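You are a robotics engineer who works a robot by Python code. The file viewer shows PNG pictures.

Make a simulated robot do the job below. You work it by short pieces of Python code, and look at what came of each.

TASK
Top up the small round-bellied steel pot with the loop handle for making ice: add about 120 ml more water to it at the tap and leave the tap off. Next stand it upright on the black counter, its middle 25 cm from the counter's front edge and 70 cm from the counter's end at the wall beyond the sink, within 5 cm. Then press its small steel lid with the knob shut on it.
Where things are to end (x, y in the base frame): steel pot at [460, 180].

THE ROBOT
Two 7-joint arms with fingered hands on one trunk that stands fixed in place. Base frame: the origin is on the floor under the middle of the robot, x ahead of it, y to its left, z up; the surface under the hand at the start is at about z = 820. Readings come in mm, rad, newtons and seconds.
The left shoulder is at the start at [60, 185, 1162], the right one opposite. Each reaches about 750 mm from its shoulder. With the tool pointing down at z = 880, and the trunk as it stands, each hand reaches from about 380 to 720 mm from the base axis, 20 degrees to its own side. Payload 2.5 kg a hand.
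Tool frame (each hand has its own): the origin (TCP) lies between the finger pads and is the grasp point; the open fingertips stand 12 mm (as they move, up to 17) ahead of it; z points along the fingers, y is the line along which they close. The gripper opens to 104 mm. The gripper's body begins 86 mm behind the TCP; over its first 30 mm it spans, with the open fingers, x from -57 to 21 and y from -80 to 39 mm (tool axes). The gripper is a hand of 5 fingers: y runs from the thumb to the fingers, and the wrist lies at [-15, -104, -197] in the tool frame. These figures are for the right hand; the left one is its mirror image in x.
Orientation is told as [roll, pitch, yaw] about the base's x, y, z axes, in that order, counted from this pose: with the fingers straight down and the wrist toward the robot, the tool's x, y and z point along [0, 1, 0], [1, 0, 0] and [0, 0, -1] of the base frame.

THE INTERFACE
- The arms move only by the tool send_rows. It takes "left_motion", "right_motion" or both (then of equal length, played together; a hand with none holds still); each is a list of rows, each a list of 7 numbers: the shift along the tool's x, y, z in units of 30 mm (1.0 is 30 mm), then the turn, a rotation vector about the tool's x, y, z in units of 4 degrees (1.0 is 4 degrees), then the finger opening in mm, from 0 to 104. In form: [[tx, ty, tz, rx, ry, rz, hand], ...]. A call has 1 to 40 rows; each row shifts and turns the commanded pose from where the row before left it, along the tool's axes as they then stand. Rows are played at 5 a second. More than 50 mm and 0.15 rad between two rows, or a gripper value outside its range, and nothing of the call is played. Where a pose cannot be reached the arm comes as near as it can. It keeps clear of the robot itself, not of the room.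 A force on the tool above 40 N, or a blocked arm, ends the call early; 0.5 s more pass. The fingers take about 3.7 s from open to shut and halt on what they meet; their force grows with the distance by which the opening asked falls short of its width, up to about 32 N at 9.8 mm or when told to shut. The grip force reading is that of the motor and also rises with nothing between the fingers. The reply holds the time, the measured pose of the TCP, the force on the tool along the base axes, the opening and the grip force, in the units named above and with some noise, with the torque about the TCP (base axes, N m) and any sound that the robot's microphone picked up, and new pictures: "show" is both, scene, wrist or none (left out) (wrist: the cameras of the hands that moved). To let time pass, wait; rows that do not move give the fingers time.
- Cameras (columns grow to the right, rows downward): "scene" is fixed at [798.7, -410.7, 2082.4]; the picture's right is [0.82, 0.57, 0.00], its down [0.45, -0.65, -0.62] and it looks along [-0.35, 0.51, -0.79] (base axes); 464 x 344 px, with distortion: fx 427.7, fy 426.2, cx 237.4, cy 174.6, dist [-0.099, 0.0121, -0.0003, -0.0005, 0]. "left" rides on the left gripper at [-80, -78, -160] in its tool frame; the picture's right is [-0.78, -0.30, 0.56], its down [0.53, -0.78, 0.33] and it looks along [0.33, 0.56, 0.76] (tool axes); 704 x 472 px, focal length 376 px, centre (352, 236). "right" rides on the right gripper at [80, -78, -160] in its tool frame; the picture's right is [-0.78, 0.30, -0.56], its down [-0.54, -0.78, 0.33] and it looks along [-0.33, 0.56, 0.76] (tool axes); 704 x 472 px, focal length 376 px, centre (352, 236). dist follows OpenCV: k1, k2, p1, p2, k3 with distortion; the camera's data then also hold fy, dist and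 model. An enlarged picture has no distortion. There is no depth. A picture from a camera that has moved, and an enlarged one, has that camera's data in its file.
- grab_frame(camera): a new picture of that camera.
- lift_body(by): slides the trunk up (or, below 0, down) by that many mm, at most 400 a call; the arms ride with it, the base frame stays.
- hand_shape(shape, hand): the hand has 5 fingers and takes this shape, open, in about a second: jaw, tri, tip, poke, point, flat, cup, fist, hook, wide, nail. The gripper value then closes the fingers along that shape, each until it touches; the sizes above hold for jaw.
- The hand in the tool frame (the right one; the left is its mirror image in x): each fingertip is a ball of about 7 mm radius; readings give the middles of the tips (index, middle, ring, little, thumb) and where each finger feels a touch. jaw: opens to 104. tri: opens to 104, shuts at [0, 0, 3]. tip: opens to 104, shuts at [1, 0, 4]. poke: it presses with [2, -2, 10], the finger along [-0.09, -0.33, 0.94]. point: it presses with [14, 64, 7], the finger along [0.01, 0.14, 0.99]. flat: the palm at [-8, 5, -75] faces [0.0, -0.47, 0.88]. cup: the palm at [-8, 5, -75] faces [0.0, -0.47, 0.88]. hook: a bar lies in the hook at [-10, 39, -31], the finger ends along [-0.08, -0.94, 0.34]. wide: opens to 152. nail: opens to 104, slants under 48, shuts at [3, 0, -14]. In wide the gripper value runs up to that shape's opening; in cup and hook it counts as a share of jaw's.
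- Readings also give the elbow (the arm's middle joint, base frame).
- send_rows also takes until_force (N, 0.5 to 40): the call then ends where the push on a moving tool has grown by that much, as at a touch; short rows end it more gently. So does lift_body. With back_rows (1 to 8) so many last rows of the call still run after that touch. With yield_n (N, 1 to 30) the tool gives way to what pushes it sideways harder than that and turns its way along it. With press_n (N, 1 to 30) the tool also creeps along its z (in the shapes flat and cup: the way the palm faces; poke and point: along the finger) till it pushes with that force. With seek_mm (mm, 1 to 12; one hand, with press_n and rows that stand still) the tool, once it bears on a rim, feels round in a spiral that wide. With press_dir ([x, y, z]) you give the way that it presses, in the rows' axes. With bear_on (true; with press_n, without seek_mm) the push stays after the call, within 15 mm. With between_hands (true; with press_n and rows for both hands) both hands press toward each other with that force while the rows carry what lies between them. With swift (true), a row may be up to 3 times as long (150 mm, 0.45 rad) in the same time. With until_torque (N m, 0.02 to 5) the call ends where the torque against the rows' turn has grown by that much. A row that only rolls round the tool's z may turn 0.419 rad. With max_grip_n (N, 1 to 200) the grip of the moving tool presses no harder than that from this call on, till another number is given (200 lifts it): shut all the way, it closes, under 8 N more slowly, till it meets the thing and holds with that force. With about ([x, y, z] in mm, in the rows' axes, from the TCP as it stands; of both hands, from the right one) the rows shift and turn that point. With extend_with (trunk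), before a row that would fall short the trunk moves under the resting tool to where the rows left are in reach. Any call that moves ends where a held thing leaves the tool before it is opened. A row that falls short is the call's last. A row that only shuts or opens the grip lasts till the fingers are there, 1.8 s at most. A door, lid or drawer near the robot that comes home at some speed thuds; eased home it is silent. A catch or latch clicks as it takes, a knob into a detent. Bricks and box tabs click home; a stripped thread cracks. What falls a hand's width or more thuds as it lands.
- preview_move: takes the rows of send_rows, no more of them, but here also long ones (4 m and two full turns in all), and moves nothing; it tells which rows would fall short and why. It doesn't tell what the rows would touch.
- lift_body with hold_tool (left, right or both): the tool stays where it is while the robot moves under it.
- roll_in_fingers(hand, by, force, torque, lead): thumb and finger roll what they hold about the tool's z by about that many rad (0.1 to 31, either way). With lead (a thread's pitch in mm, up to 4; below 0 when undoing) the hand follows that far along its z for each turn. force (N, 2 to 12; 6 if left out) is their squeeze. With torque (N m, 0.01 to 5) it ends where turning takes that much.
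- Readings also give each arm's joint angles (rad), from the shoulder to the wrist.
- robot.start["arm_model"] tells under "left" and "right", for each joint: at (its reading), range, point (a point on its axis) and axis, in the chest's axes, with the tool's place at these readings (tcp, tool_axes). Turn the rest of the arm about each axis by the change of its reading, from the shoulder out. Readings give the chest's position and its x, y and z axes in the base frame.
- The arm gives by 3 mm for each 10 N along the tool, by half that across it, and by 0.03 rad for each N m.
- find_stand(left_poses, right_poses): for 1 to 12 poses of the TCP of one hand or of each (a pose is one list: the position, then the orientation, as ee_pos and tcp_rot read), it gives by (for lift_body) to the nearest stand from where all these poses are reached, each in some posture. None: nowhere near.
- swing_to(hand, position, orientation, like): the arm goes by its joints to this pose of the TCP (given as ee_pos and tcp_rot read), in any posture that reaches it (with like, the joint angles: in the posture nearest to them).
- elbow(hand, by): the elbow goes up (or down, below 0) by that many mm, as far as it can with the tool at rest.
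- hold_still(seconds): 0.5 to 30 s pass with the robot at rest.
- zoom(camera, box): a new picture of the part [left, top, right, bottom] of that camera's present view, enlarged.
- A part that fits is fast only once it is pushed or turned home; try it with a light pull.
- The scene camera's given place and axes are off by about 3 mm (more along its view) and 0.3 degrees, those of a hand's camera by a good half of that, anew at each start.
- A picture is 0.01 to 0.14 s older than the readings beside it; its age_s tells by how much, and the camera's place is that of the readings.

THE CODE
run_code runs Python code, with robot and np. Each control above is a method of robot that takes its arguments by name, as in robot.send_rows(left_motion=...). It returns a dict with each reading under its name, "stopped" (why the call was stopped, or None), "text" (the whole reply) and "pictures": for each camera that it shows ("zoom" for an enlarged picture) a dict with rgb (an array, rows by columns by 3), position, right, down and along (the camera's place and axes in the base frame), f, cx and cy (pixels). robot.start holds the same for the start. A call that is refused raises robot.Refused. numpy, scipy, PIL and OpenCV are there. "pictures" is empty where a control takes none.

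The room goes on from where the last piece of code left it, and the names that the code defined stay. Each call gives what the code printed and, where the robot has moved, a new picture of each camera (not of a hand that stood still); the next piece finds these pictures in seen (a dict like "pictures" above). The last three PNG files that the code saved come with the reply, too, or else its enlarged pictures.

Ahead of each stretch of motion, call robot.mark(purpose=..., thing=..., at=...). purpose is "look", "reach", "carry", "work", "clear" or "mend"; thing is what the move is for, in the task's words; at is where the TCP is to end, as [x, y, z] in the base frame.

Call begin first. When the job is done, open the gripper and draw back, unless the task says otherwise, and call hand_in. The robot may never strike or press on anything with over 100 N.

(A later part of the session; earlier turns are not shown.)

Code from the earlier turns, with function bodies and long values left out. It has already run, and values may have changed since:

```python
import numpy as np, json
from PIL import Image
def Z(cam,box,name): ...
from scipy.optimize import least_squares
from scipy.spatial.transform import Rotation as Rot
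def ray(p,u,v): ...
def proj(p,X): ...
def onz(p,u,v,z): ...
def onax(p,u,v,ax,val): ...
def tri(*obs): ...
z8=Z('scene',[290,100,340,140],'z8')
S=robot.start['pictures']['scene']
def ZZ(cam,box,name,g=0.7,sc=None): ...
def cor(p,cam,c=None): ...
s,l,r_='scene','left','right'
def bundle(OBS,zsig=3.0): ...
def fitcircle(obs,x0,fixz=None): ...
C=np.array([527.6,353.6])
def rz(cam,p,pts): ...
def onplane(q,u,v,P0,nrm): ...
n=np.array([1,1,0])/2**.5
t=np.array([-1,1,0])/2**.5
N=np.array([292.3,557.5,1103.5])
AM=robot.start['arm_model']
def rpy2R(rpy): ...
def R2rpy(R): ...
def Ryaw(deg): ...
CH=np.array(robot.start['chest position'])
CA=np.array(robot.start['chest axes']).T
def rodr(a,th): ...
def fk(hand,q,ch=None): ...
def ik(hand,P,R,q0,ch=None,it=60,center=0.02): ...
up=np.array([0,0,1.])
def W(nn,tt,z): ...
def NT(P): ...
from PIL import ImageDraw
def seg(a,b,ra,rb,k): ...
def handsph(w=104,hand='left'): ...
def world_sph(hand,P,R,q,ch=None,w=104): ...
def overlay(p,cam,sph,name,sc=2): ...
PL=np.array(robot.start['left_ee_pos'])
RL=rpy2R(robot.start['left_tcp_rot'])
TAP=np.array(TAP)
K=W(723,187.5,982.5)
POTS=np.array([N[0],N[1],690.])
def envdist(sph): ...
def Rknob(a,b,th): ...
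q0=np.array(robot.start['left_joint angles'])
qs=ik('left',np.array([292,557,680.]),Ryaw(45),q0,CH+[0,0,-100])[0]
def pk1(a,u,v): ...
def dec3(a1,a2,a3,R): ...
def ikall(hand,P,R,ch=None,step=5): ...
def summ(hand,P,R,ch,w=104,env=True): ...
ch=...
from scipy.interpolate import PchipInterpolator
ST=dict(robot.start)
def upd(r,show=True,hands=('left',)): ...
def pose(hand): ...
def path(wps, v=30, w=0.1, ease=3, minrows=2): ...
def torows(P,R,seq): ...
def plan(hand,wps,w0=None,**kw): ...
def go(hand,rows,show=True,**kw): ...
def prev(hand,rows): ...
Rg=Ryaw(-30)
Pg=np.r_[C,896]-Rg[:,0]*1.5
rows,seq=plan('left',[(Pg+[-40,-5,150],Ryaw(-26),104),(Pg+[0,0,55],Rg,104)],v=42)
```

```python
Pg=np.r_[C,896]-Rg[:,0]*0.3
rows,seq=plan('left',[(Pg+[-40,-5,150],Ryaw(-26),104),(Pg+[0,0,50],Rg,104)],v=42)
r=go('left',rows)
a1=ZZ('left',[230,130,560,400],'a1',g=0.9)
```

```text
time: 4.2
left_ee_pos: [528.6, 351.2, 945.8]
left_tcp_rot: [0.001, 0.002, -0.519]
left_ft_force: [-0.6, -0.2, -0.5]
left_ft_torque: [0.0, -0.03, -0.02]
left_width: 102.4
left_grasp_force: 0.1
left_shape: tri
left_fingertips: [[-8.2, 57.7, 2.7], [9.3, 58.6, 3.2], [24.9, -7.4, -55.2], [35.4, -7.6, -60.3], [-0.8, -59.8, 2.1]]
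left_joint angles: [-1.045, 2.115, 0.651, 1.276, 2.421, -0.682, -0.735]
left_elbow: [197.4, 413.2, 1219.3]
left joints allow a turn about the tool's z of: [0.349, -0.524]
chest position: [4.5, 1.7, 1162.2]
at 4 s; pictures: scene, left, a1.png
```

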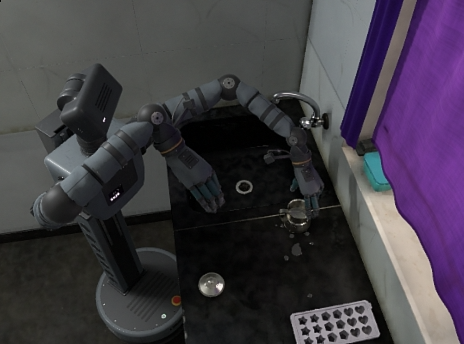

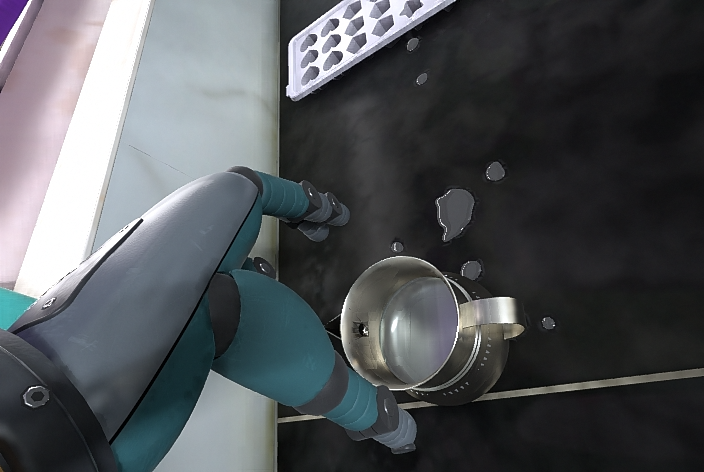

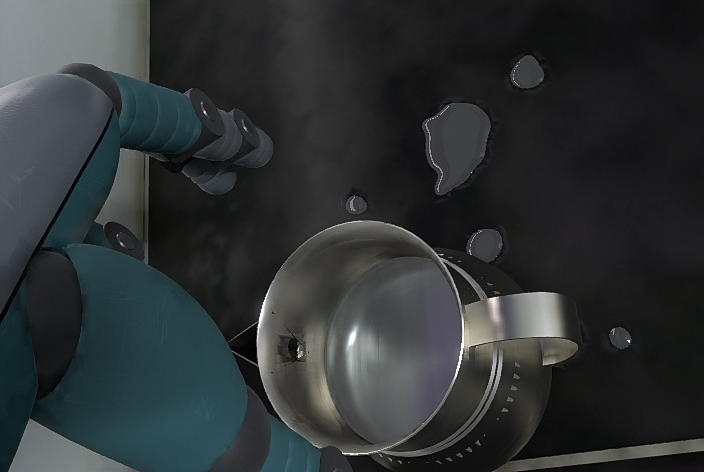

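```python
a2=ZZ('left',[315,245,545,415],'a2',g=0.9,sc=2)
def circ(c,r_,z,k=72):
    a=np.linspace(0,2*np.pi,k,endpoint=False);return np.c_[c[0]+r_*np.cos(a),c[1]+r_*np.sin(a),np.full(k,z)]
def dots(p,cam,sets,name,sc=2,g=.8):
    q=cor(p,cam);im=Image.fromarray((255*(p['rgb']/255.)**g).astype(np.uint8));im=im.resize((im.width*sc,im.height*sc),Image.LANCZOS);d=ImageDraw.Draw(im)
    for X,col in sets:
        for u,v in proj(q,X)*sc: d.ellipse([u-1.2,v-1.2,u+1.2,v+1.2],fill=col)
    im.save(name+'.png')
dots(a2,l,[(circ(C,38.7,908.4),'red'),(circ(C,39,859),'yellow')],'o1')
r=upd(robot.hold_still(seconds=1.5));F0=np.array(r['left_ft_force'])
```

```text
time: 5.7
left_ee_pos: [528.4, 351.5, 945.4]
left_tcp_rot: [-0.001, 0.0, -0.519]
left_ft_force: [-0.2, -0.9, -0.6]
left_mean force: [0.12, -0.09, 0.02]
left_ft_torque: [-0.03, 0.01, 0.01]
left_width: 102.4
left_grasp_force: 0.0
left_shape: tri
left_fingertips: [[-8.2, 57.7, 2.7], [9.3, 58.6, 3.2], [24.9, -7.4, -55.2], [35.4, -7.6, -60.3], [-0.8, -59.8, 2.1]]
left_joint angles: [-1.047, 2.115, 0.651, 1.274, 2.421, -0.682, -0.737]
left_elbow: [197.4, 413.2, 1219.3]
chest position: [4.6, 1.7, 1162.2]
at 6 s; pictures: scene, a2.png, o1.png
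```

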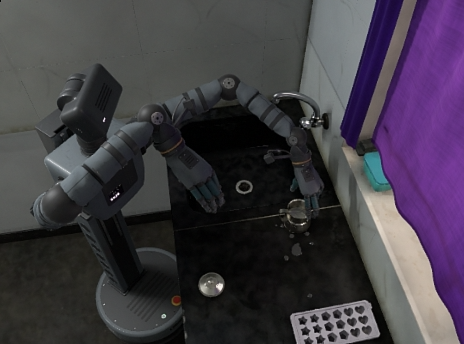

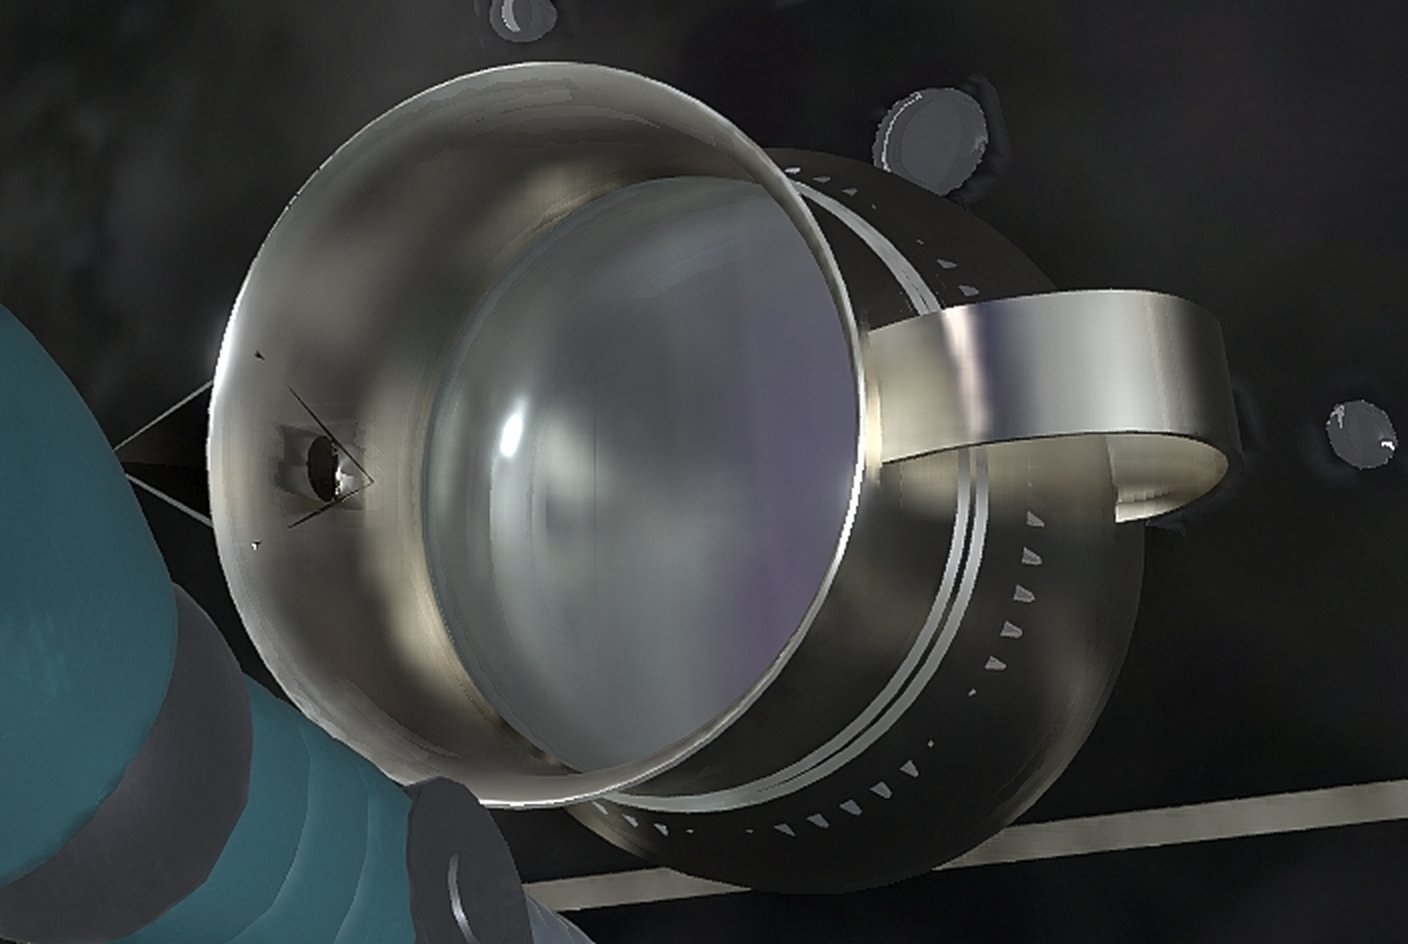

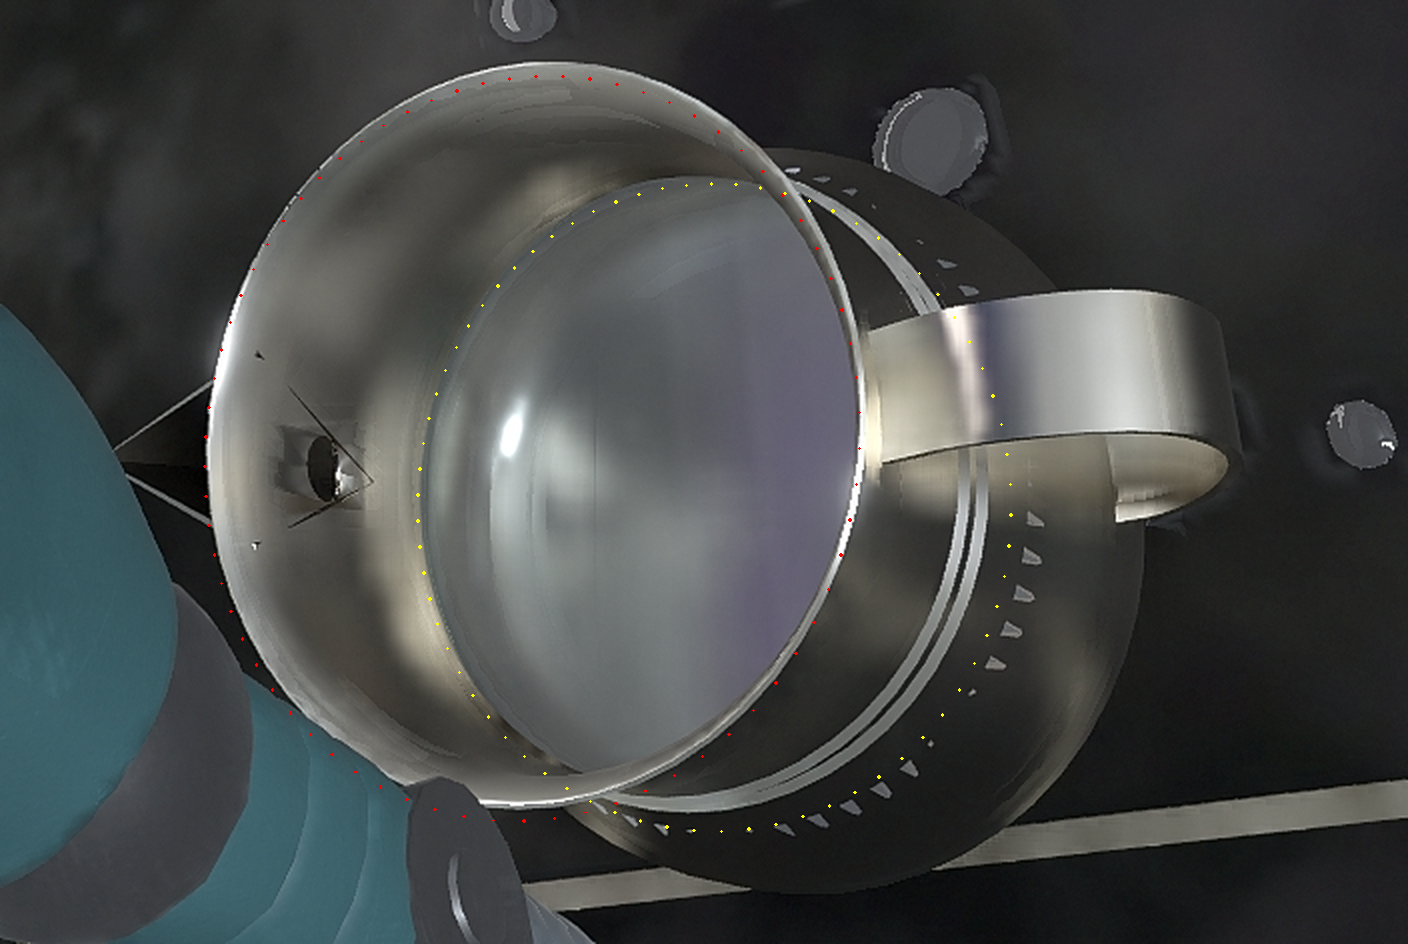

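```python
h2=lambda L_:[(u/2,v/2) for u,v in L_]
rimp=h2([(207,450),(240,292),(340,148),(550,61),(720,112),(830,255),(867,420),(830,590),(720,730),(520,808),(300,712),(225,580)])
f_=fitcircle([(l,a2,rimp)],[527,353,908.4,39],fixz=908.4);print(f_)
C=f_[0][:2]
print('water',rz(l,a2,h2([(700,176),(600,196),(520,252),(455,350),(425,470),(433,590),(480,690),(560,762)])))
print('ring up',rz(l,a2,h2([(810,192),(880,250),(963,500),(930,650),(830,755),(700,800)])))
print('ring lo',rz(l,a2,h2([(935,305),(981,500),(948,645),(840,760),(700,808)])))
print('marks',rz(l,a2,h2([(822,178),(948,263),(1035,520),(1012,631),(881,790),(786,829),(660,829)])))
print('drops',onz(cor(a2,l),931/2,141/2,820),onz(cor(a2,l),1361/2,434/2,820))
for z in range(878,896,3): print(z,[np.linalg.norm(onz(cor(a2,l),u/2,v/2,z)[:2]-C).round(1) for u,v in [(307,467),(340,470)]])
Pg=np.r_[C,895]-Rg[:,0]*0.3
P_,R_=pose('left')
seqA=path([(P_,R_,104),(Pg,Rg,104)],v=20)
Psink=np.r_[N[:2],610+(895-819.5)+12]
seqB=path([(Pg,Rg,0),(Pg+[-3,0,40],Rg,0),(W(570,-50,945),Ryaw(-15),0),(W(520,60,925),Ryaw(8),0),(W(540,140,820),Ryaw(28),0),(Psink+[0,0,25]-n*8,Ryaw(38),0),(Psink,Ryaw(40),0)],v=22,w=0.08,ease=4)
rows=torows(P_,R_,seqA+seqB);print(len(seqA),len(seqB));prev('left',rows[:40])
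```

```text
(array([528.1, 352.2, 908.4,  39. ]), np.float64(0.15))
water (array([ 38.5, 859.9]), np.float64(0.37))
ring up (array([ 37.6, 870.9]), np.float64(0.37))
ring lo (array([ 38.1, 867.2]), np.float64(0.21))
marks (array([ 41. , 857.3]), np.float64(0.08))
drops [541.548 298.059 820.   ] [475.912 304.208 820.   ]
878 [np.float64(44.9), np.float64(39.9)]
881 [np.float64(42.9), np.float64(38.0)]
884 [np.float64(41.0), np.float64(36.1)]
887 [np.float64(39.0), np.float64(34.2)]
890 [np.float64(37.1), np.float64(32.3)]
893 [np.float64(35.1), np.float64(30.5)]
6 29
35 left hand would fall short: row 33, 34, 35 (row 33: joint 1, 5 at its end (1 is at the shoulder); short by 16.0 mm and 0.017 rad; another posture of the arm reaches the last pose; with extend_with the robot looks for a place from which the rows are in reach)
left fingertips at the last pose, as now bent (base frame): [[342.0, 589.0, 697.0], [332.0, 603.0, 696.0], [271.0, 573.0, 755.0], [263.0, 581.0, 761.0], [246.0, 520.0, 697.0]]
at 6 s; pictures: scene
```

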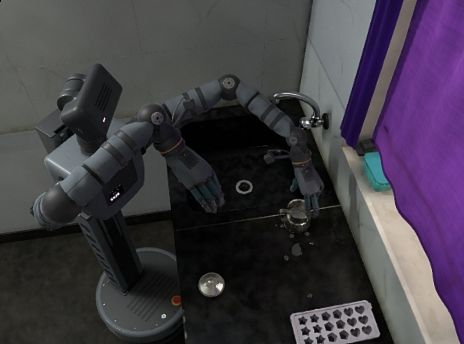

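```python
def ptxt(hand,seq):
    P_,R_=pose(hand);rows=torows(P_,R_,seq)
    return robot.preview_move(**{hand+'_motion':rows})['text'].split('\n')[0]
for fy in (-10,0,10,20,30,60,80):
    f=lambda u:Ryaw(-30+(fy+30)*u)
    sq=[(Pg,Rg,104),(Pg+[0,0,40],Rg,104),(W(570,-50,945),f(.2),104),(W(520,60,925),f(.55),104),(W(540,140,820),f(.83),104),(Psink+[0,0,-14],f(1),104)]
    print(fy,ptxt('left',sq))
    sq+=[(Psink+[0,0,60],f(1),104),(W(590,200,860),(Rot.from_matrix([f(1),Rknob(-30,0,-70)]).mean()).as_matrix(),104),(K-Rknob(-30,0,-70)[:,2]*60,Rknob(-30,0,-70),104)]+[(K,Rknob(-30,0,th),104) for th in (-70,-50,-30,-10,10)]
    print('   ',ptxt('left',sq))
for fy in (0,20):
    for o in ikall('left',Psink+[0,0,-12],Ryaw(fy),None,15):
        if 0<=o[0]<=120 and o[1][5]<0.2: print(fy,o[0],o[1].round(2),NT(fk('left',o[1])[2][3]).round())
for o in ikall('left',P_,R_,None,10):
    if 0<=o[0]<=140 and o[1][5]<0: print('now',o[0],o[1].round(2),NT(fk('left',o[1])[2][3]).round(),envdist(world_sph('left',P_,R_,o[1])))
```

```text
-10 left hand would fall short: row 6 (row 6: joint 3, 5 at its end (1 is at the shoulder); short by 88.0 mm and 0.035 rad; another posture of the arm reaches the last pose; with extend_with the robot looks for a place from which the rows are in reach)
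    left hand would fall short: row 6, 7, 13, 14 (row 6: joint 3, 5 at its end (1 is at the shoulder); short by 88.0 mm and 0.035 rad; another posture of the arm reaches the last pose; with extend_with the robot looks for a place from which the rows are in reach)
0 left hand would fall short: row 6 (row 6: joint 3, 5 at its end (1 is at the shoulder); short by 78.0 mm and 0.035 rad; another posture of the arm reaches the last pose; with extend_with the robot looks for a place from which the rows are in reach)
    left hand would fall short: row 6, 7, 13, 14 (row 6: joint 3, 5 at its end (1 is at the shoulder); short by 78.0 mm and 0.035 rad; another posture of the arm reaches the last pose; with extend_with the robot looks for a place from which the rows are in reach)
10 left hand would fall short: row 6 (row 6: joint 3, 5 at its end (1 is at the shoulder); short by 72.0 mm and 0.052 rad; another posture of the arm reaches the last pose; with extend_with the robot looks for a place from which the rows are in reach)
    left hand would fall short: row 6, 7, 13, 14 (row 6: joint 3, 5 at its end (1 is at the shoulder); short by 72.0 mm and 0.052 rad; another posture of the arm reaches the last pose; with extend_with the robot looks for a place from which the rows are in reach)
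20 every row is in reach
    every row is in reach
30 every row is in reach
    every row is in reach
60 left hand would fall short: row 6 (row 6: joint 1, 5 at its end (1 is at the shoulder); short by 89.0 mm and 0.157 rad; another posture of the arm reaches the last pose; with extend_with the robot looks for a place from which the rows are in reach)
    left hand would fall short: row 6, 7, 8 (row 6: joint 1, 5 at its end (1 is at the shoulder); short by 89.0 mm and 0.157 rad; another posture of the arm reaches the last pose; with extend_with the robot looks for a place from which the rows are in reach)
80 left hand would fall short: row 4, 5, 6 (row 4: joint 2, 5 at its end (1 is at the shoulder); short by 11.0 mm and 0.07 rad; another posture of the arm reaches the last pose; with extend_with the robot looks for a place from which the rows are in reach)
    left hand would fall short: row 4, 5, 6, 7, 8 (row 4: joint 2, 5 at its end (1 is at the shoulder); short by 11.0 mm and 0.07 rad; another posture of the arm reaches the last pose; with extend_with the robot looks for a place from which the rows are in reach)
0 15 [ 0.83  1.28 -2.2   0.86 -2.28 -0.57 -2.16] [ 395.  227. 1091.]
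0 30 [ 0.45  1.32 -1.59  0.86 -2.67 -0.5  -1.99] [ 381.  244. 1083.]
0 60 [-0.17  1.21 -0.52  0.86  2.73 -0.5  -1.52] [ 349.  266. 1055.]
0 75 [-0.26  1.11 -0.2   0.86  2.33 -0.56 -1.34] [ 334.  268. 1037.]
0 90 [-0.28  1.01  0.06  0.86  2.01 -0.65 -1.23] [ 320.  265. 1018.]
0 105 [-0.25  0.9   0.27  0.86  1.73 -0.76 -1.18] [310. 256. 998.]
0 120 [-0.19  0.8   0.47  0.86  1.49 -0.87 -1.17] [303. 243. 980.]
20 15 [ 1.1   1.32 -2.47  1.12 -1.56 -0.35 -2.58] [ 400.  228. 1112.]
20 30 [ 0.53  1.39 -1.69  1.12 -1.85 -0.2  -2.51] [ 381.  252. 1102.]
20 45 [-0.13  1.35 -0.82  1.12 -2.72 -0.09 -1.86] [ 360.  270. 1087.]
20 45 [-0.13  1.35 -0.82  1.12  0.43  0.09  1.28] [ 360.  270. 1087.]
20 60 [-0.4   1.23 -0.33  1.12  2.11 -0.14 -0.61] [ 338.  282. 1066.]
20 60 [-0.4   1.23 -0.33  1.12 -1.03  0.14  2.53] [ 338.  282. 1066.]
20 75 [-0.47  1.1  -0.05  1.12  1.68 -0.28 -0.4 ] [ 317.  285. 1043.]
20 90 [-0.45  0.97  0.16  1.12  1.46 -0.42 -0.4 ] [ 298.  281. 1017.]
20 105 [-0.4   0.84  0.34  1.12  1.29 -0.56 -0.46] [282. 270. 992.]
20 120 [-0.32  0.71  0.51  1.12  1.14 -0.7  -0.54] [271. 251. 968.]
now 20 [-0.9   2.5  -0.04  1.25 -2.75 -0.62 -1.42] [ 416.   76. 1280.] {'counter': 113, 'wall': 106, 'tap': 136, 'knob': 220, 'stream': 206, 'view': 28}
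now 50 [-0.98  2.21  0.45  1.25  2.68 -0.63 -0.89] [ 429.  133. 1239.] {'counter': 113, 'wall': 106, 'tap': 109, 'knob': 220, 'stream': 206, 'view': 28}
now 60 [ 2.06  1.02 -2.46  1.25  2.43 -0.69 -0.74] [ 431.  146. 1220.] {'counter': 113, 'wall': 106, 'tap': 100, 'knob': 220, 'stream': 206, 'view': 28}
now 60 [-1.08  2.12  0.68  1.25  2.43 -0.69 -0.74] [ 431.  146. 1220.] {'counter': 113, 'wall': 106, 'tap': 100, 'knob': 220, 'stream': 206, 'view': 28}
now 70 [ 1.92  1.09 -2.2   1.25  2.21 -0.77 -0.64] [ 433.  156. 1198.] {'counter': 113, 'wall': 106, 'tap': 92, 'knob': 217, 'stream': 206, 'view': 28}
now 80 [ 1.72  1.13 -1.87  1.25  2.02 -0.86 -0.56] [ 433.  163. 1175.] {'counter': 113, 'wall': 106, 'tap': 85, 'knob': 215, 'stream': 206, 'view': 28}
now 90 [ 1.49  1.14 -1.52  1.25  1.85 -0.96 -0.52] [ 433.  165. 1152.] {'counter': 113, 'wall': 106, 'tap': 80, 'knob': 210, 'stream': 206, 'view': 28}
now 100 [ 1.26  1.12 -1.17  1.25  1.7  -1.06 -0.49] [ 432.  163. 1128.] {'counter': 113, 'wall': 106, 'tap': 79, 'knob': 206, 'stream': 206, 'view': 28}
now 110 [ 1.08  1.07 -0.86  1.25  1.55 -1.16 -0.49] [ 429.  157. 1105.] {'counter': 113, 'wall': 106, 'tap': 82, 'knob': 203, 'stream': 124, 'view': 28}
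now 120 [ 0.95  0.99 -0.61  1.25  1.42 -1.27 -0.5 ] [ 426.  148. 1083.] {'counter': 113, 'wall': 106, 'tap': 89, 'knob': 202, 'stream': 102, 'view': 28}
now 130 [ 0.87  0.91 -0.4   1.25  1.28 -1.37 -0.52] [ 422.  135. 1064.] {'counter': 113, 'wall': 106, 'tap': 97, 'knob': 202, 'stream': 109, 'view': 28}
now 140 [ 0.82  0.81 -0.22  1.25  1.15 -1.47 -0.56] [ 417.  119. 1047.] {'counter': 113, 'wall': 106, 'tap': 106, 'knob': 203, 'stream': 118, 'view': 28}
at 6 s; pictures: scene
```

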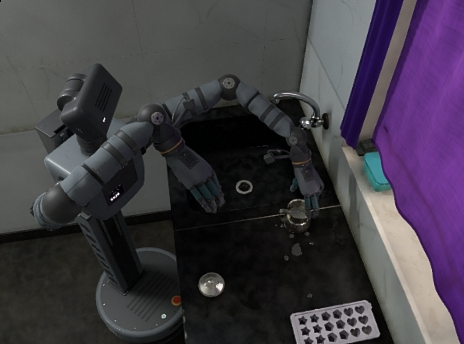

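```python
def potsph(P,R=None):
    c=P+[0,0,-75.5];out=[np.r_[x,18] for x in circ(c,29,c[2]+16,10)]+[np.r_[x,4] for x in circ(c,63,c[2]+50,16)]
    return np.array(out)
def carry(fy,end=0):
    f=lambda u:Ryaw(-30+(fy+30)*u)
    return [(Pg+[-2,0,35],f(0.02),0),(W(580,-55,940),f(.25),0),(W(545,70,915),f(.62),0),(W(570,150,815),f(.9),0),(Psink+[0,0,25]-n*4,f(1),0),(Psink+[0,0,end],f(1),0)]
for fy in (15,20,25,30,35):
    sB=path([(Pg,Rg,0)]+carry(fy,-14),v=22,w=0.08,ease=4)
    print(fy,len(sB),ptxt('left',seqA+sB))
sB=path([(Pg,Rg,0)]+carry(25,-14),v=22,w=0.08,ease=4)
for p,r,wd in sB[::3]:
    so=[o for o in ikall('left',p,r,None,15) if o[0] in (45,60,75,90) and o[1][5]<0 and o[1][0]<0.5]
    print(NT(p).round(),'pot',envdist(potsph(p))['counter'],[(o[0],o[1][[0,4,5]].round(2).tolist()) for o in so],envdist(world_sph('left',p,r,so[0][1],None,72)))
```

```text
15 28 left hand would fall short: row 30, 31, 32, 33, 34 (row 30: joint 3, 5 at its end (1 is at the shoulder); short by 21.0 mm and 0.0 rad; another posture of the arm reaches the last pose; with extend_with the robot looks for a place from which the rows are in reach)
20 28 every row is in reach
25 28 every row is in reach
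30 28 every row is in reach
35 28 left hand would fall short: row 31, 32, 33, 34 (row 31: joint 1 at its end (1 is at the shoulder); short by 15.0 mm and 0.0 rad; another posture of the arm reaches the last pose; with extend_with the robot looks for a place from which the rows are in reach)
[ 622. -124.  898.] pot 0 [(45, [-1.12, 2.83, -0.55])] {'counter': 66, 'wall': 108, 'tap': 103, 'knob': 196, 'stream': 167, 'view': 0}
[ 615. -115.  934.] pot 36 [(45, [-0.91, 2.77, -0.53]), (60, [-1.04, 2.35, -0.62])] {'counter': 102, 'wall': 113, 'tap': 108, 'knob': 213, 'stream': 177, 'view': 24}
[582. -60. 940.] pot 42 [(45, [-0.49, 2.49, -0.34]), (60, [-0.5, 2.03, -0.5]), (75, [-0.7, 1.77, -0.69])] {'counter': 108, 'wall': 141, 'tap': 96, 'knob': 203, 'stream': 147, 'view': 16}
[558.   0. 934.] pot 36 [(45, [-0.1, 2.08, -0.23]), (60, [0.14, 1.73, -0.44])] {'counter': 102, 'wall': 163, 'tap': 81, 'knob': 174, 'stream': 100, 'view': 19}
[545.  62. 918.] pot 54 [(45, [0.22, 1.62, -0.18])] {'counter': 103, 'wall': 175, 'tap': 74, 'knob': 131, 'stream': 79, 'view': 16}
[553. 111. 878.] pot 78 [(45, [0.4, 1.05, -0.17])] {'counter': 115, 'wall': 157, 'tap': 78, 'knob': 95, 'stream': 33, 'view': 28}
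[567. 145. 824.] pot 83 [(90, [-1.06, 1.1, -0.7])] {'counter': 88, 'wall': 115, 'tap': 99, 'knob': 101, 'stream': -2, 'view': 30}
[586. 174. 769.] pot 64 [(75, [-1.05, 1.11, -0.42]), (90, [-0.85, 1.09, -0.59])] {'counter': 59, 'wall': 125, 'tap': 131, 'knob': 130, 'stream': -4, 'view': 34}
[598. 188. 709.] pot 21 [(45, [-0.47, -0.24, -0.04]), (60, [-0.66, 1.21, -0.15]), (75, [-0.65, 1.24, -0.3]), (90, [-0.59, 1.18, -0.46])] {'counter': 47, 'wall': 126, 'tap': 153, 'knob': 164, 'stream': -4, 'view': 32}
[601. 188. 683.] pot -4 [(60, [-0.41, 1.43, -0.11]), (75, [-0.48, 1.36, -0.26]), (90, [-0.46, 1.25, -0.4])] {'counter': 45, 'wall': 124, 'tap': 179, 'knob': 176, 'stream': -6, 'view': 27}
at 6 s; pictures: scene
```

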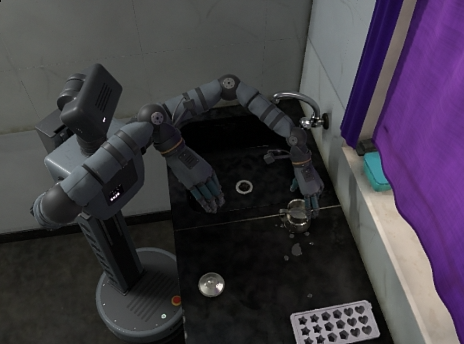

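```python
robot.mark(purpose='reach',thing='steel pot',at=[float(x) for x in Pg])
rows,seq=plan('left',[(Pg,Rg,98)],w0=104,v=18,ease=2)
rows+=[[0,0,0,0,0,0,55]]
r=go('left',rows,max_grip_n=22)
a3=ZZ('scene',[255,160,345,245],'a3')
```

```text
time: 9.2
left_ee_pos: [526.6, 351.1, 895.7]
left_tcp_rot: [0.002, -0.004, -0.531]
left_ft_force: [-0.8, 0.0, -0.2]
left_ft_torque: [-0.01, -0.07, -0.01]
left_width: 65.0
left_grasp_force: 21.9
left_shape: tri
left_fingertips: [[-10.1, 41.9, 3.2], [9.3, 40.2, 3.5], [25.2, -5.6, -64.7], [36.8, -6.2, -68.8], [-0.2, -39.6, 3.1]]
left_touch: [[-10.2, 36.9, 3.5], [7.2, 36.0, 4.7], -, -, [-0.4, -34.8, 0.2]]
left_joint angles: [-1.131, 2.173, 0.527, 1.258, 2.676, -0.539, -0.958]
left_elbow: [211.7, 401.7, 1212.0]
left joints allow a turn about the tool's z of: [0.0, -0.524]
chest position: [5.0, 1.8, 1161.9]
at 9 s; pictures: scene, left, a3.png
```

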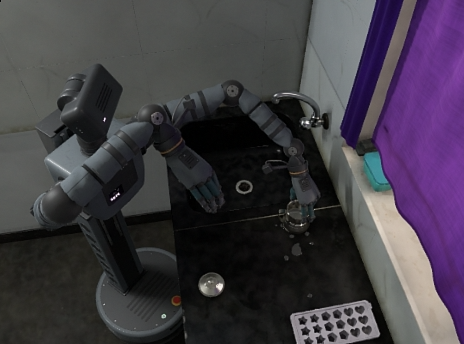

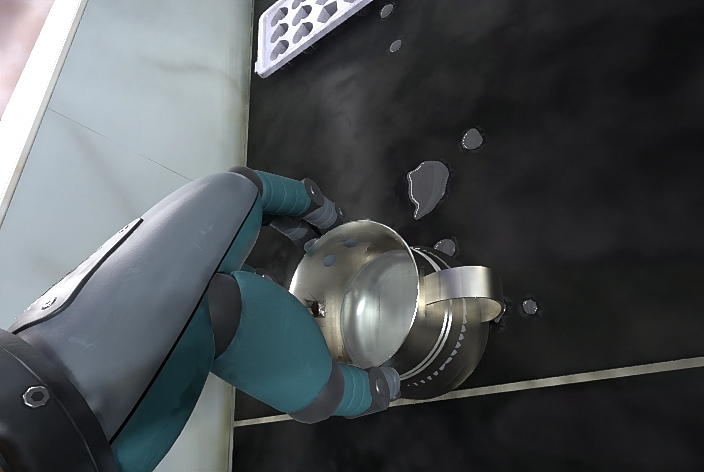

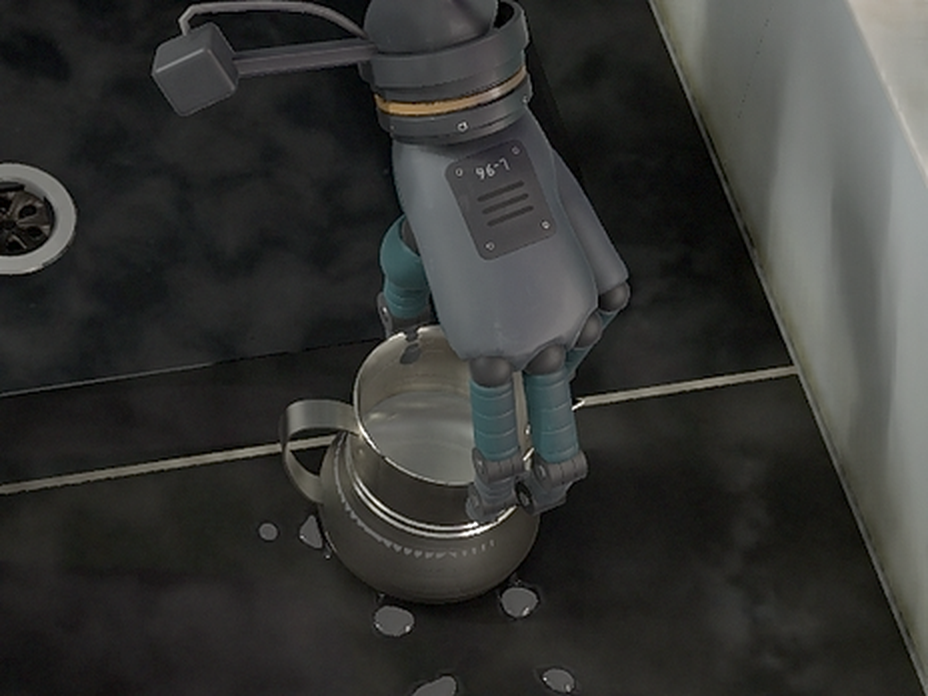

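```python
g0=ZZ('left',[275,205,515,410],'g0',g=0.9,sc=2)
Pg_act,Rg_act=pose('left')
for fy in (15,20,25,30,35):
    sB=path([(Pg_act,Rg_act,50)]+[(p,r,50) for p,r,_ in carry(fy,-14)],v=22,w=0.08,ease=4)
    print(fy,len(sB),ptxt('left',sB))
def camat(P,R,hand='left'):
    sx=1 if hand=='left' else -1
    p0=robot.start['pictures'][hand];P0=np.array(robot.start[hand+'_ee_pos']);R0_=rpy2R(robot.start[hand+'_tcp_rot']);M=R@R0_.T
    q=dict(p0);q['position']=P+M@(p0['position']-P0)
    for k in ('right','down','along'): q[k]=M@p0[k]
    return q
sB=path([(Pg_act,Rg_act,50)]+[(p,r,50) for p,r,_ in carry(25,0)],v=22,w=0.08,ease=4)
for i,(p,r,wd) in enumerate(sB): print(i,NT(p).round(),proj(camat(p,r),np.array([K,[209,510,610]])).round().ravel())
```

```text
15 28 left hand would fall short: row 24, 25, 26, 27, 28 (row 24: joint 3, 5 at its end (1 is at the shoulder); short by 17.0 mm and 0.0 rad; another posture of the arm reaches the last pose; with extend_with the robot looks for a place from which the rows are in reach)
20 28 every row is in reach
25 28 every row is in reach
30 28 every row is in reach
35 28 left hand would fall short: row 25, 26, 27, 28 (row 25: joint 1 at its end (1 is at the shoulder); short by 13.0 mm and 0.0 rad; another posture of the arm reaches the last pose; with extend_with the robot looks for a place from which the rows are in reach)
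0 [ 621. -124.  899.] [-790. 3882.  884.  965.]
1 [ 621. -124.  907.] [-547. 3259.  872.  946.]
2 [ 621. -124.  921.] [-293. 2570.  852.  917.]
3 [ 617. -116.  934.] [-130. 1813.  794.  870.]
4 [605. -98. 937.] [ -86. 1359.  726.  814.]
5 [594. -80. 939.] [ -62. 1095.  671.  764.]
6 [584. -62. 940.] [-43. 913. 626. 719.]
7 [574. -43. 940.] [-28. 776. 589. 678.]
8 [566. -24. 938.] [-16. 672. 560. 641.]
9 [559.  -4. 935.] [ -6. 588. 538. 607.]
10 [553.  16. 931.] [  3. 516. 521. 576.]
11 [548.  36. 927.] [ 11. 453. 507. 548.]
12 [545.  56. 920.] [ 19. 396. 498. 523.]
13 [546.  75. 912.] [ 25. 344. 493. 502.]
14 [548.  92. 899.] [ 20. 300. 491. 487.]
15 [552. 106. 884.] [  7. 260. 490. 477.]
16 [556. 118. 867.] [-12. 222. 490. 470.]
17 [560. 130. 850.] [-37. 182. 491. 464.]
18 [565. 140. 833.] [-69. 140. 494. 461.]
19 [570. 150. 815.] [-112.   94.  497.  459.]
20 [576. 160. 797.] [-166.   39.  502.  460.]
21 [583. 169. 779.] [-239.  -29.  508.  461.]
22 [589. 177. 760.] [-342. -118.  514.  464.]
23 [594. 184. 741.] [-501. -237.  519.  469.]
24 [597. 188. 723.] [-725. -385.  520.  474.]
25 [599. 188. 709.] [-971. -528.  518.  481.]
26 [600. 188. 701.] [-1176.  -642.   517.   486.]
27 [601. 188. 698.] [-1268.  -693.   516.   488.]
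at 9 s; pictures: scene, g0.png
```

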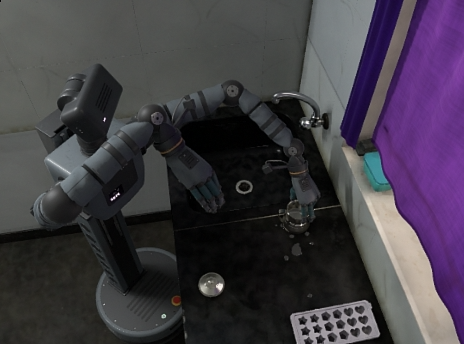

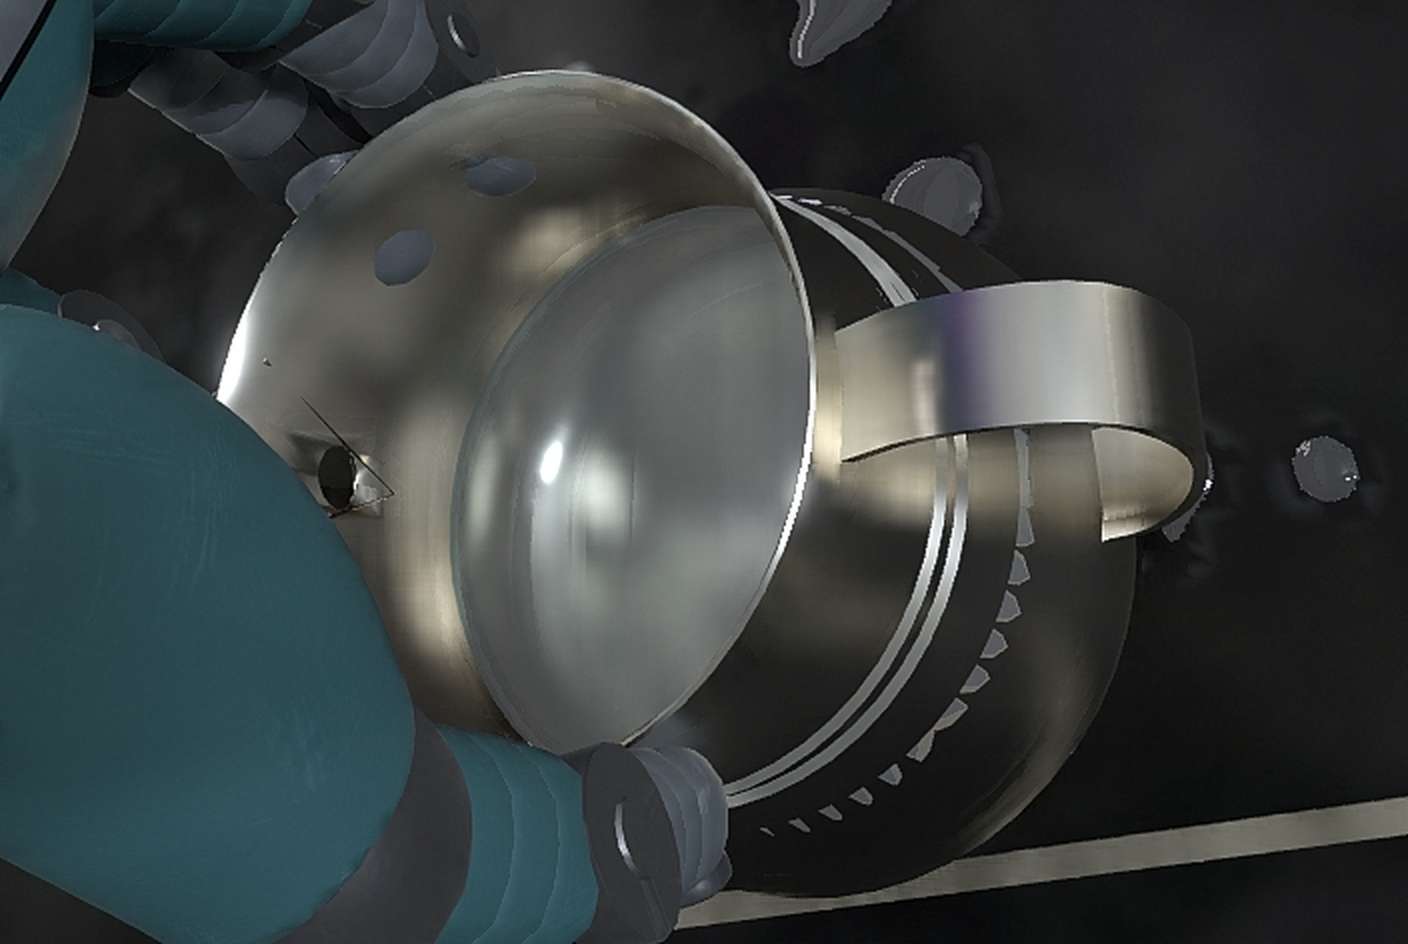

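```python
Pm=W(560,105,905);Rm_=Ryaw(19)
print(proj(camat(Pm,Rm_),np.array([K,N])).round(),envdist(world_sph('left',Pm,Rm_,None)))
rows,s1=plan('left',[(Pg_act+[-2,0,33],Ryaw(-29),50),(W(585,-40,938),Ryaw(-10),50),(Pm,Rm_,50)],v=22,w=0.08,ease=4)
s2=path([(Pm,Rm_,50),(W(582,160,800),Ryaw(23),50),(Psink+[0,0,25]-n*2,Ryaw(25),50),(Psink+[0,0,-14],Ryaw(25),50)],v=22,w=0.08,ease=4)
tx=ptxt('left',s1+s2);print(len(s1),len(s2),tx,[envdist(potsph(p))['counter'] for p,_,_ in s1+s2])
if tx.startswith('every'):
    robot.mark(purpose='carry',thing='steel pot',at=[292.0,557.0,686.0])
    r=go('left',rows)
    r=upd(robot.hold_still(seconds=2.0),False);F1=np.array(r['left_mean force']);print('mean',F1)
    g1=ZZ('left',[275,205,515,410],'g1',g=0.9,sc=1)
    u,v=proj(camat(*pose('left')),K)[0]
    k1=ZZ('left',[max(0,u-90),v-70,u+90,v+70],'k1',g=1,sc=1)
```

```text
[[  66.  239.]
 [-596.  334.]] {'counter': 118, 'wall': 155, 'tap': 70, 'knob': 79, 'stream': 35, 'view': 56}
17 15 every row is in reach [1, 9, 23, 34, 37, 39, 40, 40, 39, 37, 38, 45, 57, 69, 80, 86, 87, 87, 86, 87, 85, 79, 75, 70, 66, 60, 55, 41, 22, 7, 0, -4]
time: 13.8
left_ee_pos: [321.8, 470.2, 907.8]
left_tcp_rot: [0.002, 0.004, 0.332]
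left_ft_force: [0.1, 0.4, -2.6]
left_ft_torque: [0.03, -0.01, 0.0]
left_width: 61.2
left_grasp_force: 22.2
left_shape: tri
left_fingertips: [[-8.5, 40.9, 4.5], [9.3, 40.2, 3.5], [24.9, -3.9, -65.4], [37.2, -5.1, -69.8], [-0.2, -39.6, 3.1]]
left_touch: [[-9.2, 36.5, 4.0], [6.2, 35.5, 4.1], -, -, [0.0, -34.1, 0.3]]
left_joint angles: [-0.143, 2.304, -0.888, 2.037, 2.452, 0.169, -0.148]
left_elbow: [96.5, 397.9, 1327.7]
left joints allow a turn about the tool's z of: [3.142, -0.349]
chest position: [3.3, 3.0, 1161.8]
mean [-0.09  0.19 -3.23]
at 16 s; pictures: scene, left, g1.png, k1.png
```

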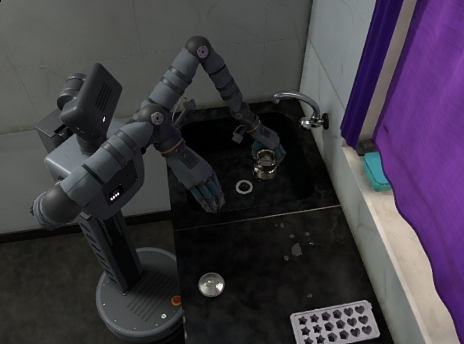

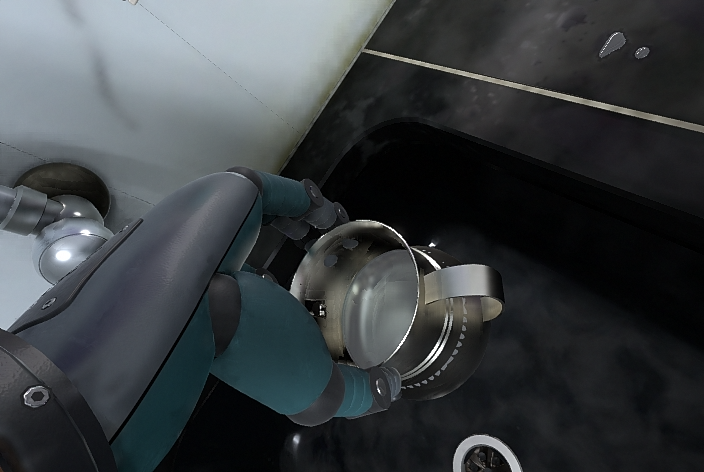

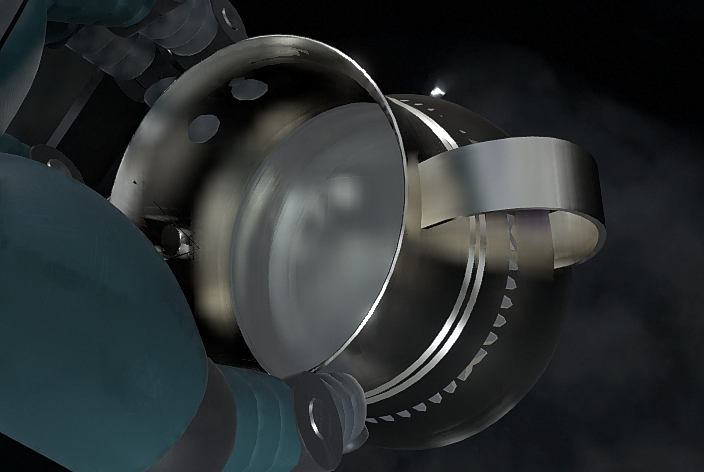

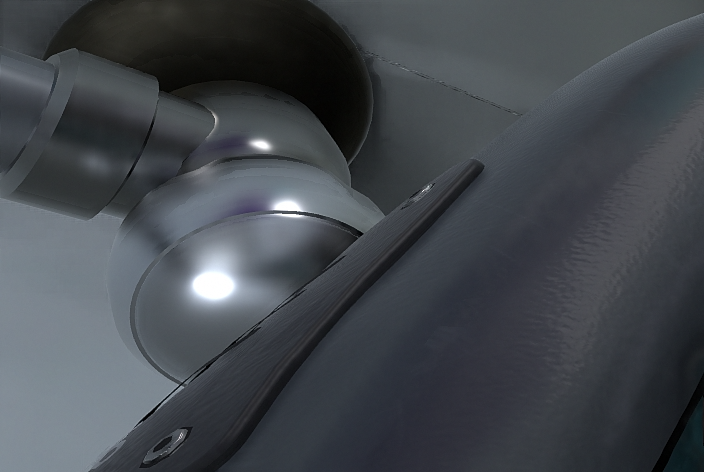

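```python
r=upd(robot.hold_still(seconds=5.0),False);F1b=np.array(r['left_mean force']);print('mean',F1b)
def fitring(obs,x0):
    def res(x):
        out=[]
        for cam,p,pts in obs:
            q=cor(p,cam)
            for u,v in pts:
                P=NT(onplane(q,u,v,n*x[0],n));out.append(np.hypot(P[1]-x[1],P[2]-x[2])-x[3])
        return out
    so=least_squares(res,x0);return so.x.round(1),np.std(so.fun).round(2)
print('face ring',fitring([(l,k1,[(360,235),(320,217),(280,212),(230,217),(180,238),(145,272),(131,312),(140,350),(178,383)]),(s,z8,h2([(228,320),(245,342),(258,390),(264,450),(260,495),(248,514)]))],[708,187,982,19]))
print('rose',fitring([(l,k1,[(48,50),(70,17),(310,2),(350,37),(372,95),(366,138),(352,163)]),(s,z8,h2([(640,222),(675,255),(695,320),(704,400),(697,475),(668,515)]))],[799,187,982,32]))
print('drain',onz(cor(seen['left'],l),487,470,611.7))
for fy in (20,25,30):
    s2=path([(*pose('left'),50),(W(582,160,800),Ryaw(fy-2),50),(Psink+[0,0,25]-n*2,Ryaw(fy),50),(Psink+[0,0,-20],Ryaw(fy),50)],v=22,w=0.08,ease=4)
    print(fy,ptxt('left',s2))
ZZ('scene',[215,105,335,205],'a3')
dots(_ if False else ZZ('scene',[215,105,335,205],'a3'),s,[(circ(N,46,615),'red')],'o1',g=0.5)
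```

```text
mean [-0.1   0.02 -3.19]
face ring (array([713.2, 194.5, 974.2,  20.6]), np.float64(0.42))
rose (array([804.9, 192.9, 974.6,  32.4]), np.float64(0.63))
drain [211.378 507.037 611.7  ]
20 every row is in reach
25 every row is in reach
30 every row is in reach
at 21 s; pictures: scene, a3.png, o1.png
```

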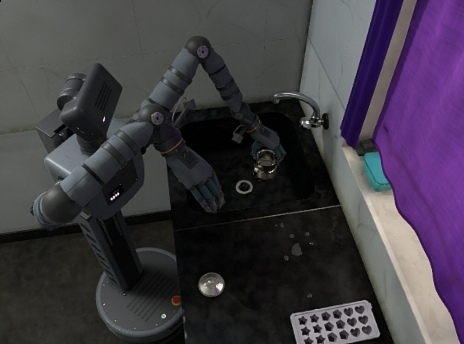

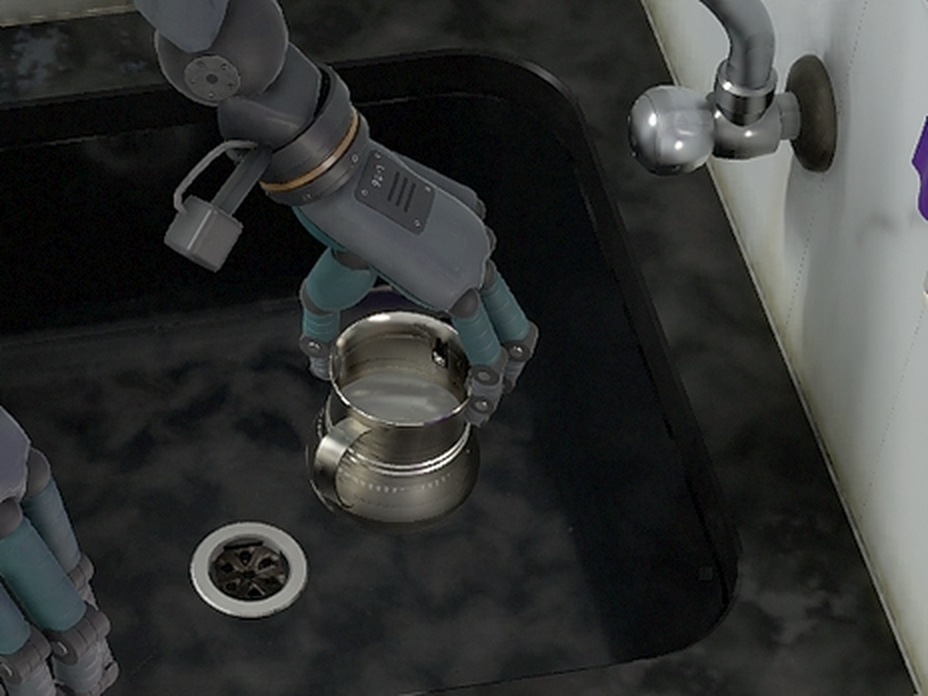

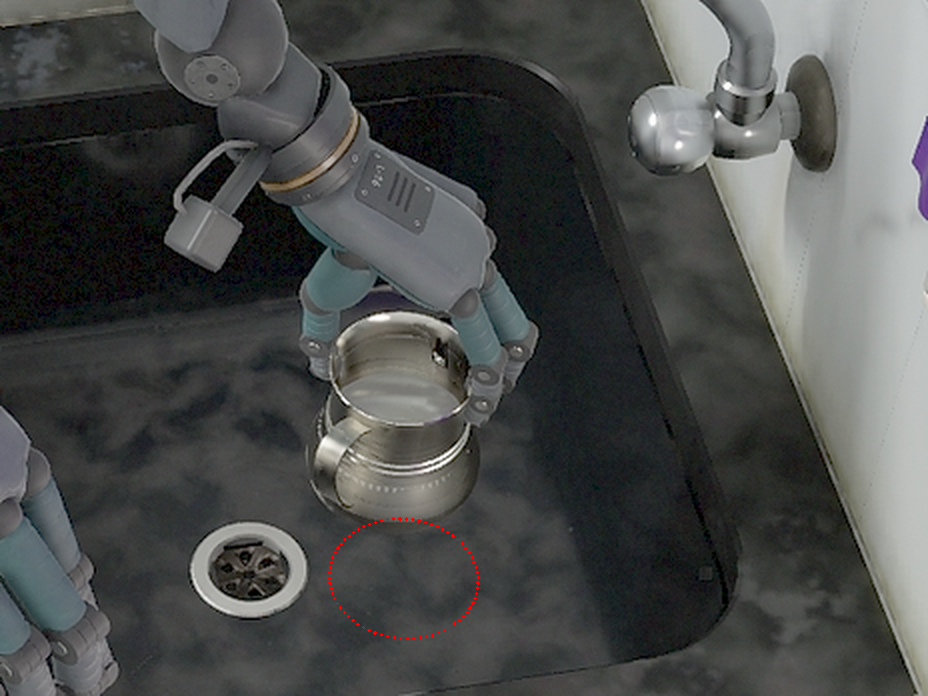

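```python
K=W(729,194,974.3);N=W(602,190.5,1101);POTS=np.r_[N[:2],690.]
TAP[:,:3]+=W(3,5,-6)
Psink=np.r_[N[:2],698.]
robot.mark(purpose='carry',thing='steel pot',at=[float(N[0]),float(N[1]),686.0])
rows,s2=plan('left',[(W(584,163,800),Ryaw(23),50),(Psink+[0,0,25]-n*2,Ryaw(25),50),(Psink,Ryaw(25),50)],v=24,w=0.08,ease=4)
r=go('left',rows)
P_,R_=pose('left')
if r['stopped'] is None and np.linalg.norm(P_-Psink)<6:
    rows,_=plan('left',[(Psink+[0,0,-22],Ryaw(25),50)],v=2,ease=1)
    r=go('left',rows,until_force=3.0)
```

```text
time: 24.5
left_ee_pos: [292.7, 560.6, 698.3]
left_tcp_rot: [-0.001, -0.005, 0.442]
left_ft_force: [-0.2, -0.5, -3.4]
left_ft_torque: [0.06, 0.01, 0.04]
left_width: 61.4
left_grasp_force: 21.4
left_shape: tri
left_fingertips: [[-8.5, 40.9, 4.5], [9.2, 38.9, 4.0], [24.9, -3.9, -65.4], [37.2, -5.1, -69.8], [-1.1, -39.8, 3.0]]
left_touch: [[-9.0, 36.7, 4.4], [7.2, 35.4, 4.1], -, -, [-0.5, -34.5, 1.5]]
left_joint angles: [-0.183, 1.429, -0.822, 1.243, 2.03, 0.079, -0.182]
left_elbow: [64.8, 449.6, 1108.2]
left joints allow a turn about the tool's z of: [0.0, 0.0]
chest position: [3.0, 3.5, 1161.8]
time: 26.6
left_ee_pos: [289.4, 560.2, 687.5]
left_tcp_rot: [-0.001, -0.002, 0.435]
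left_ft_force: [-1.1, 0.6, -1.6]
left_ft_torque: [0.02, 0.02, -0.01]
left_width: 61.4
left_grasp_force: 22.3
left_shape: tri
left_fingertips: [[-8.5, 40.9, 4.5], [9.2, 38.9, 4.0], [24.9, -3.9, -65.4], [37.2, -5.1, -69.8], [-1.1, -39.8, 3.0]]
left_touch: [[-9.0, 36.8, 3.8], [7.0, 35.2, 4.0], -, -, [-1.1, -35.5, -0.9]]
left_joint angles: [-0.246, 1.368, -0.71, 1.196, 1.932, 0.042, -0.155]
left_elbow: [58.9, 445.5, 1091.6]
left joints allow a turn about the tool's z of: [0.0, 0.0]
chest position: [3.1, 3.7, 1161.8]
stopped in row 8 (left hand): the force on the tool changed by as much as was asked; the commanded pose now lies on the row's line, as far along as the tool got
at 27 s; pictures: scene, left
```

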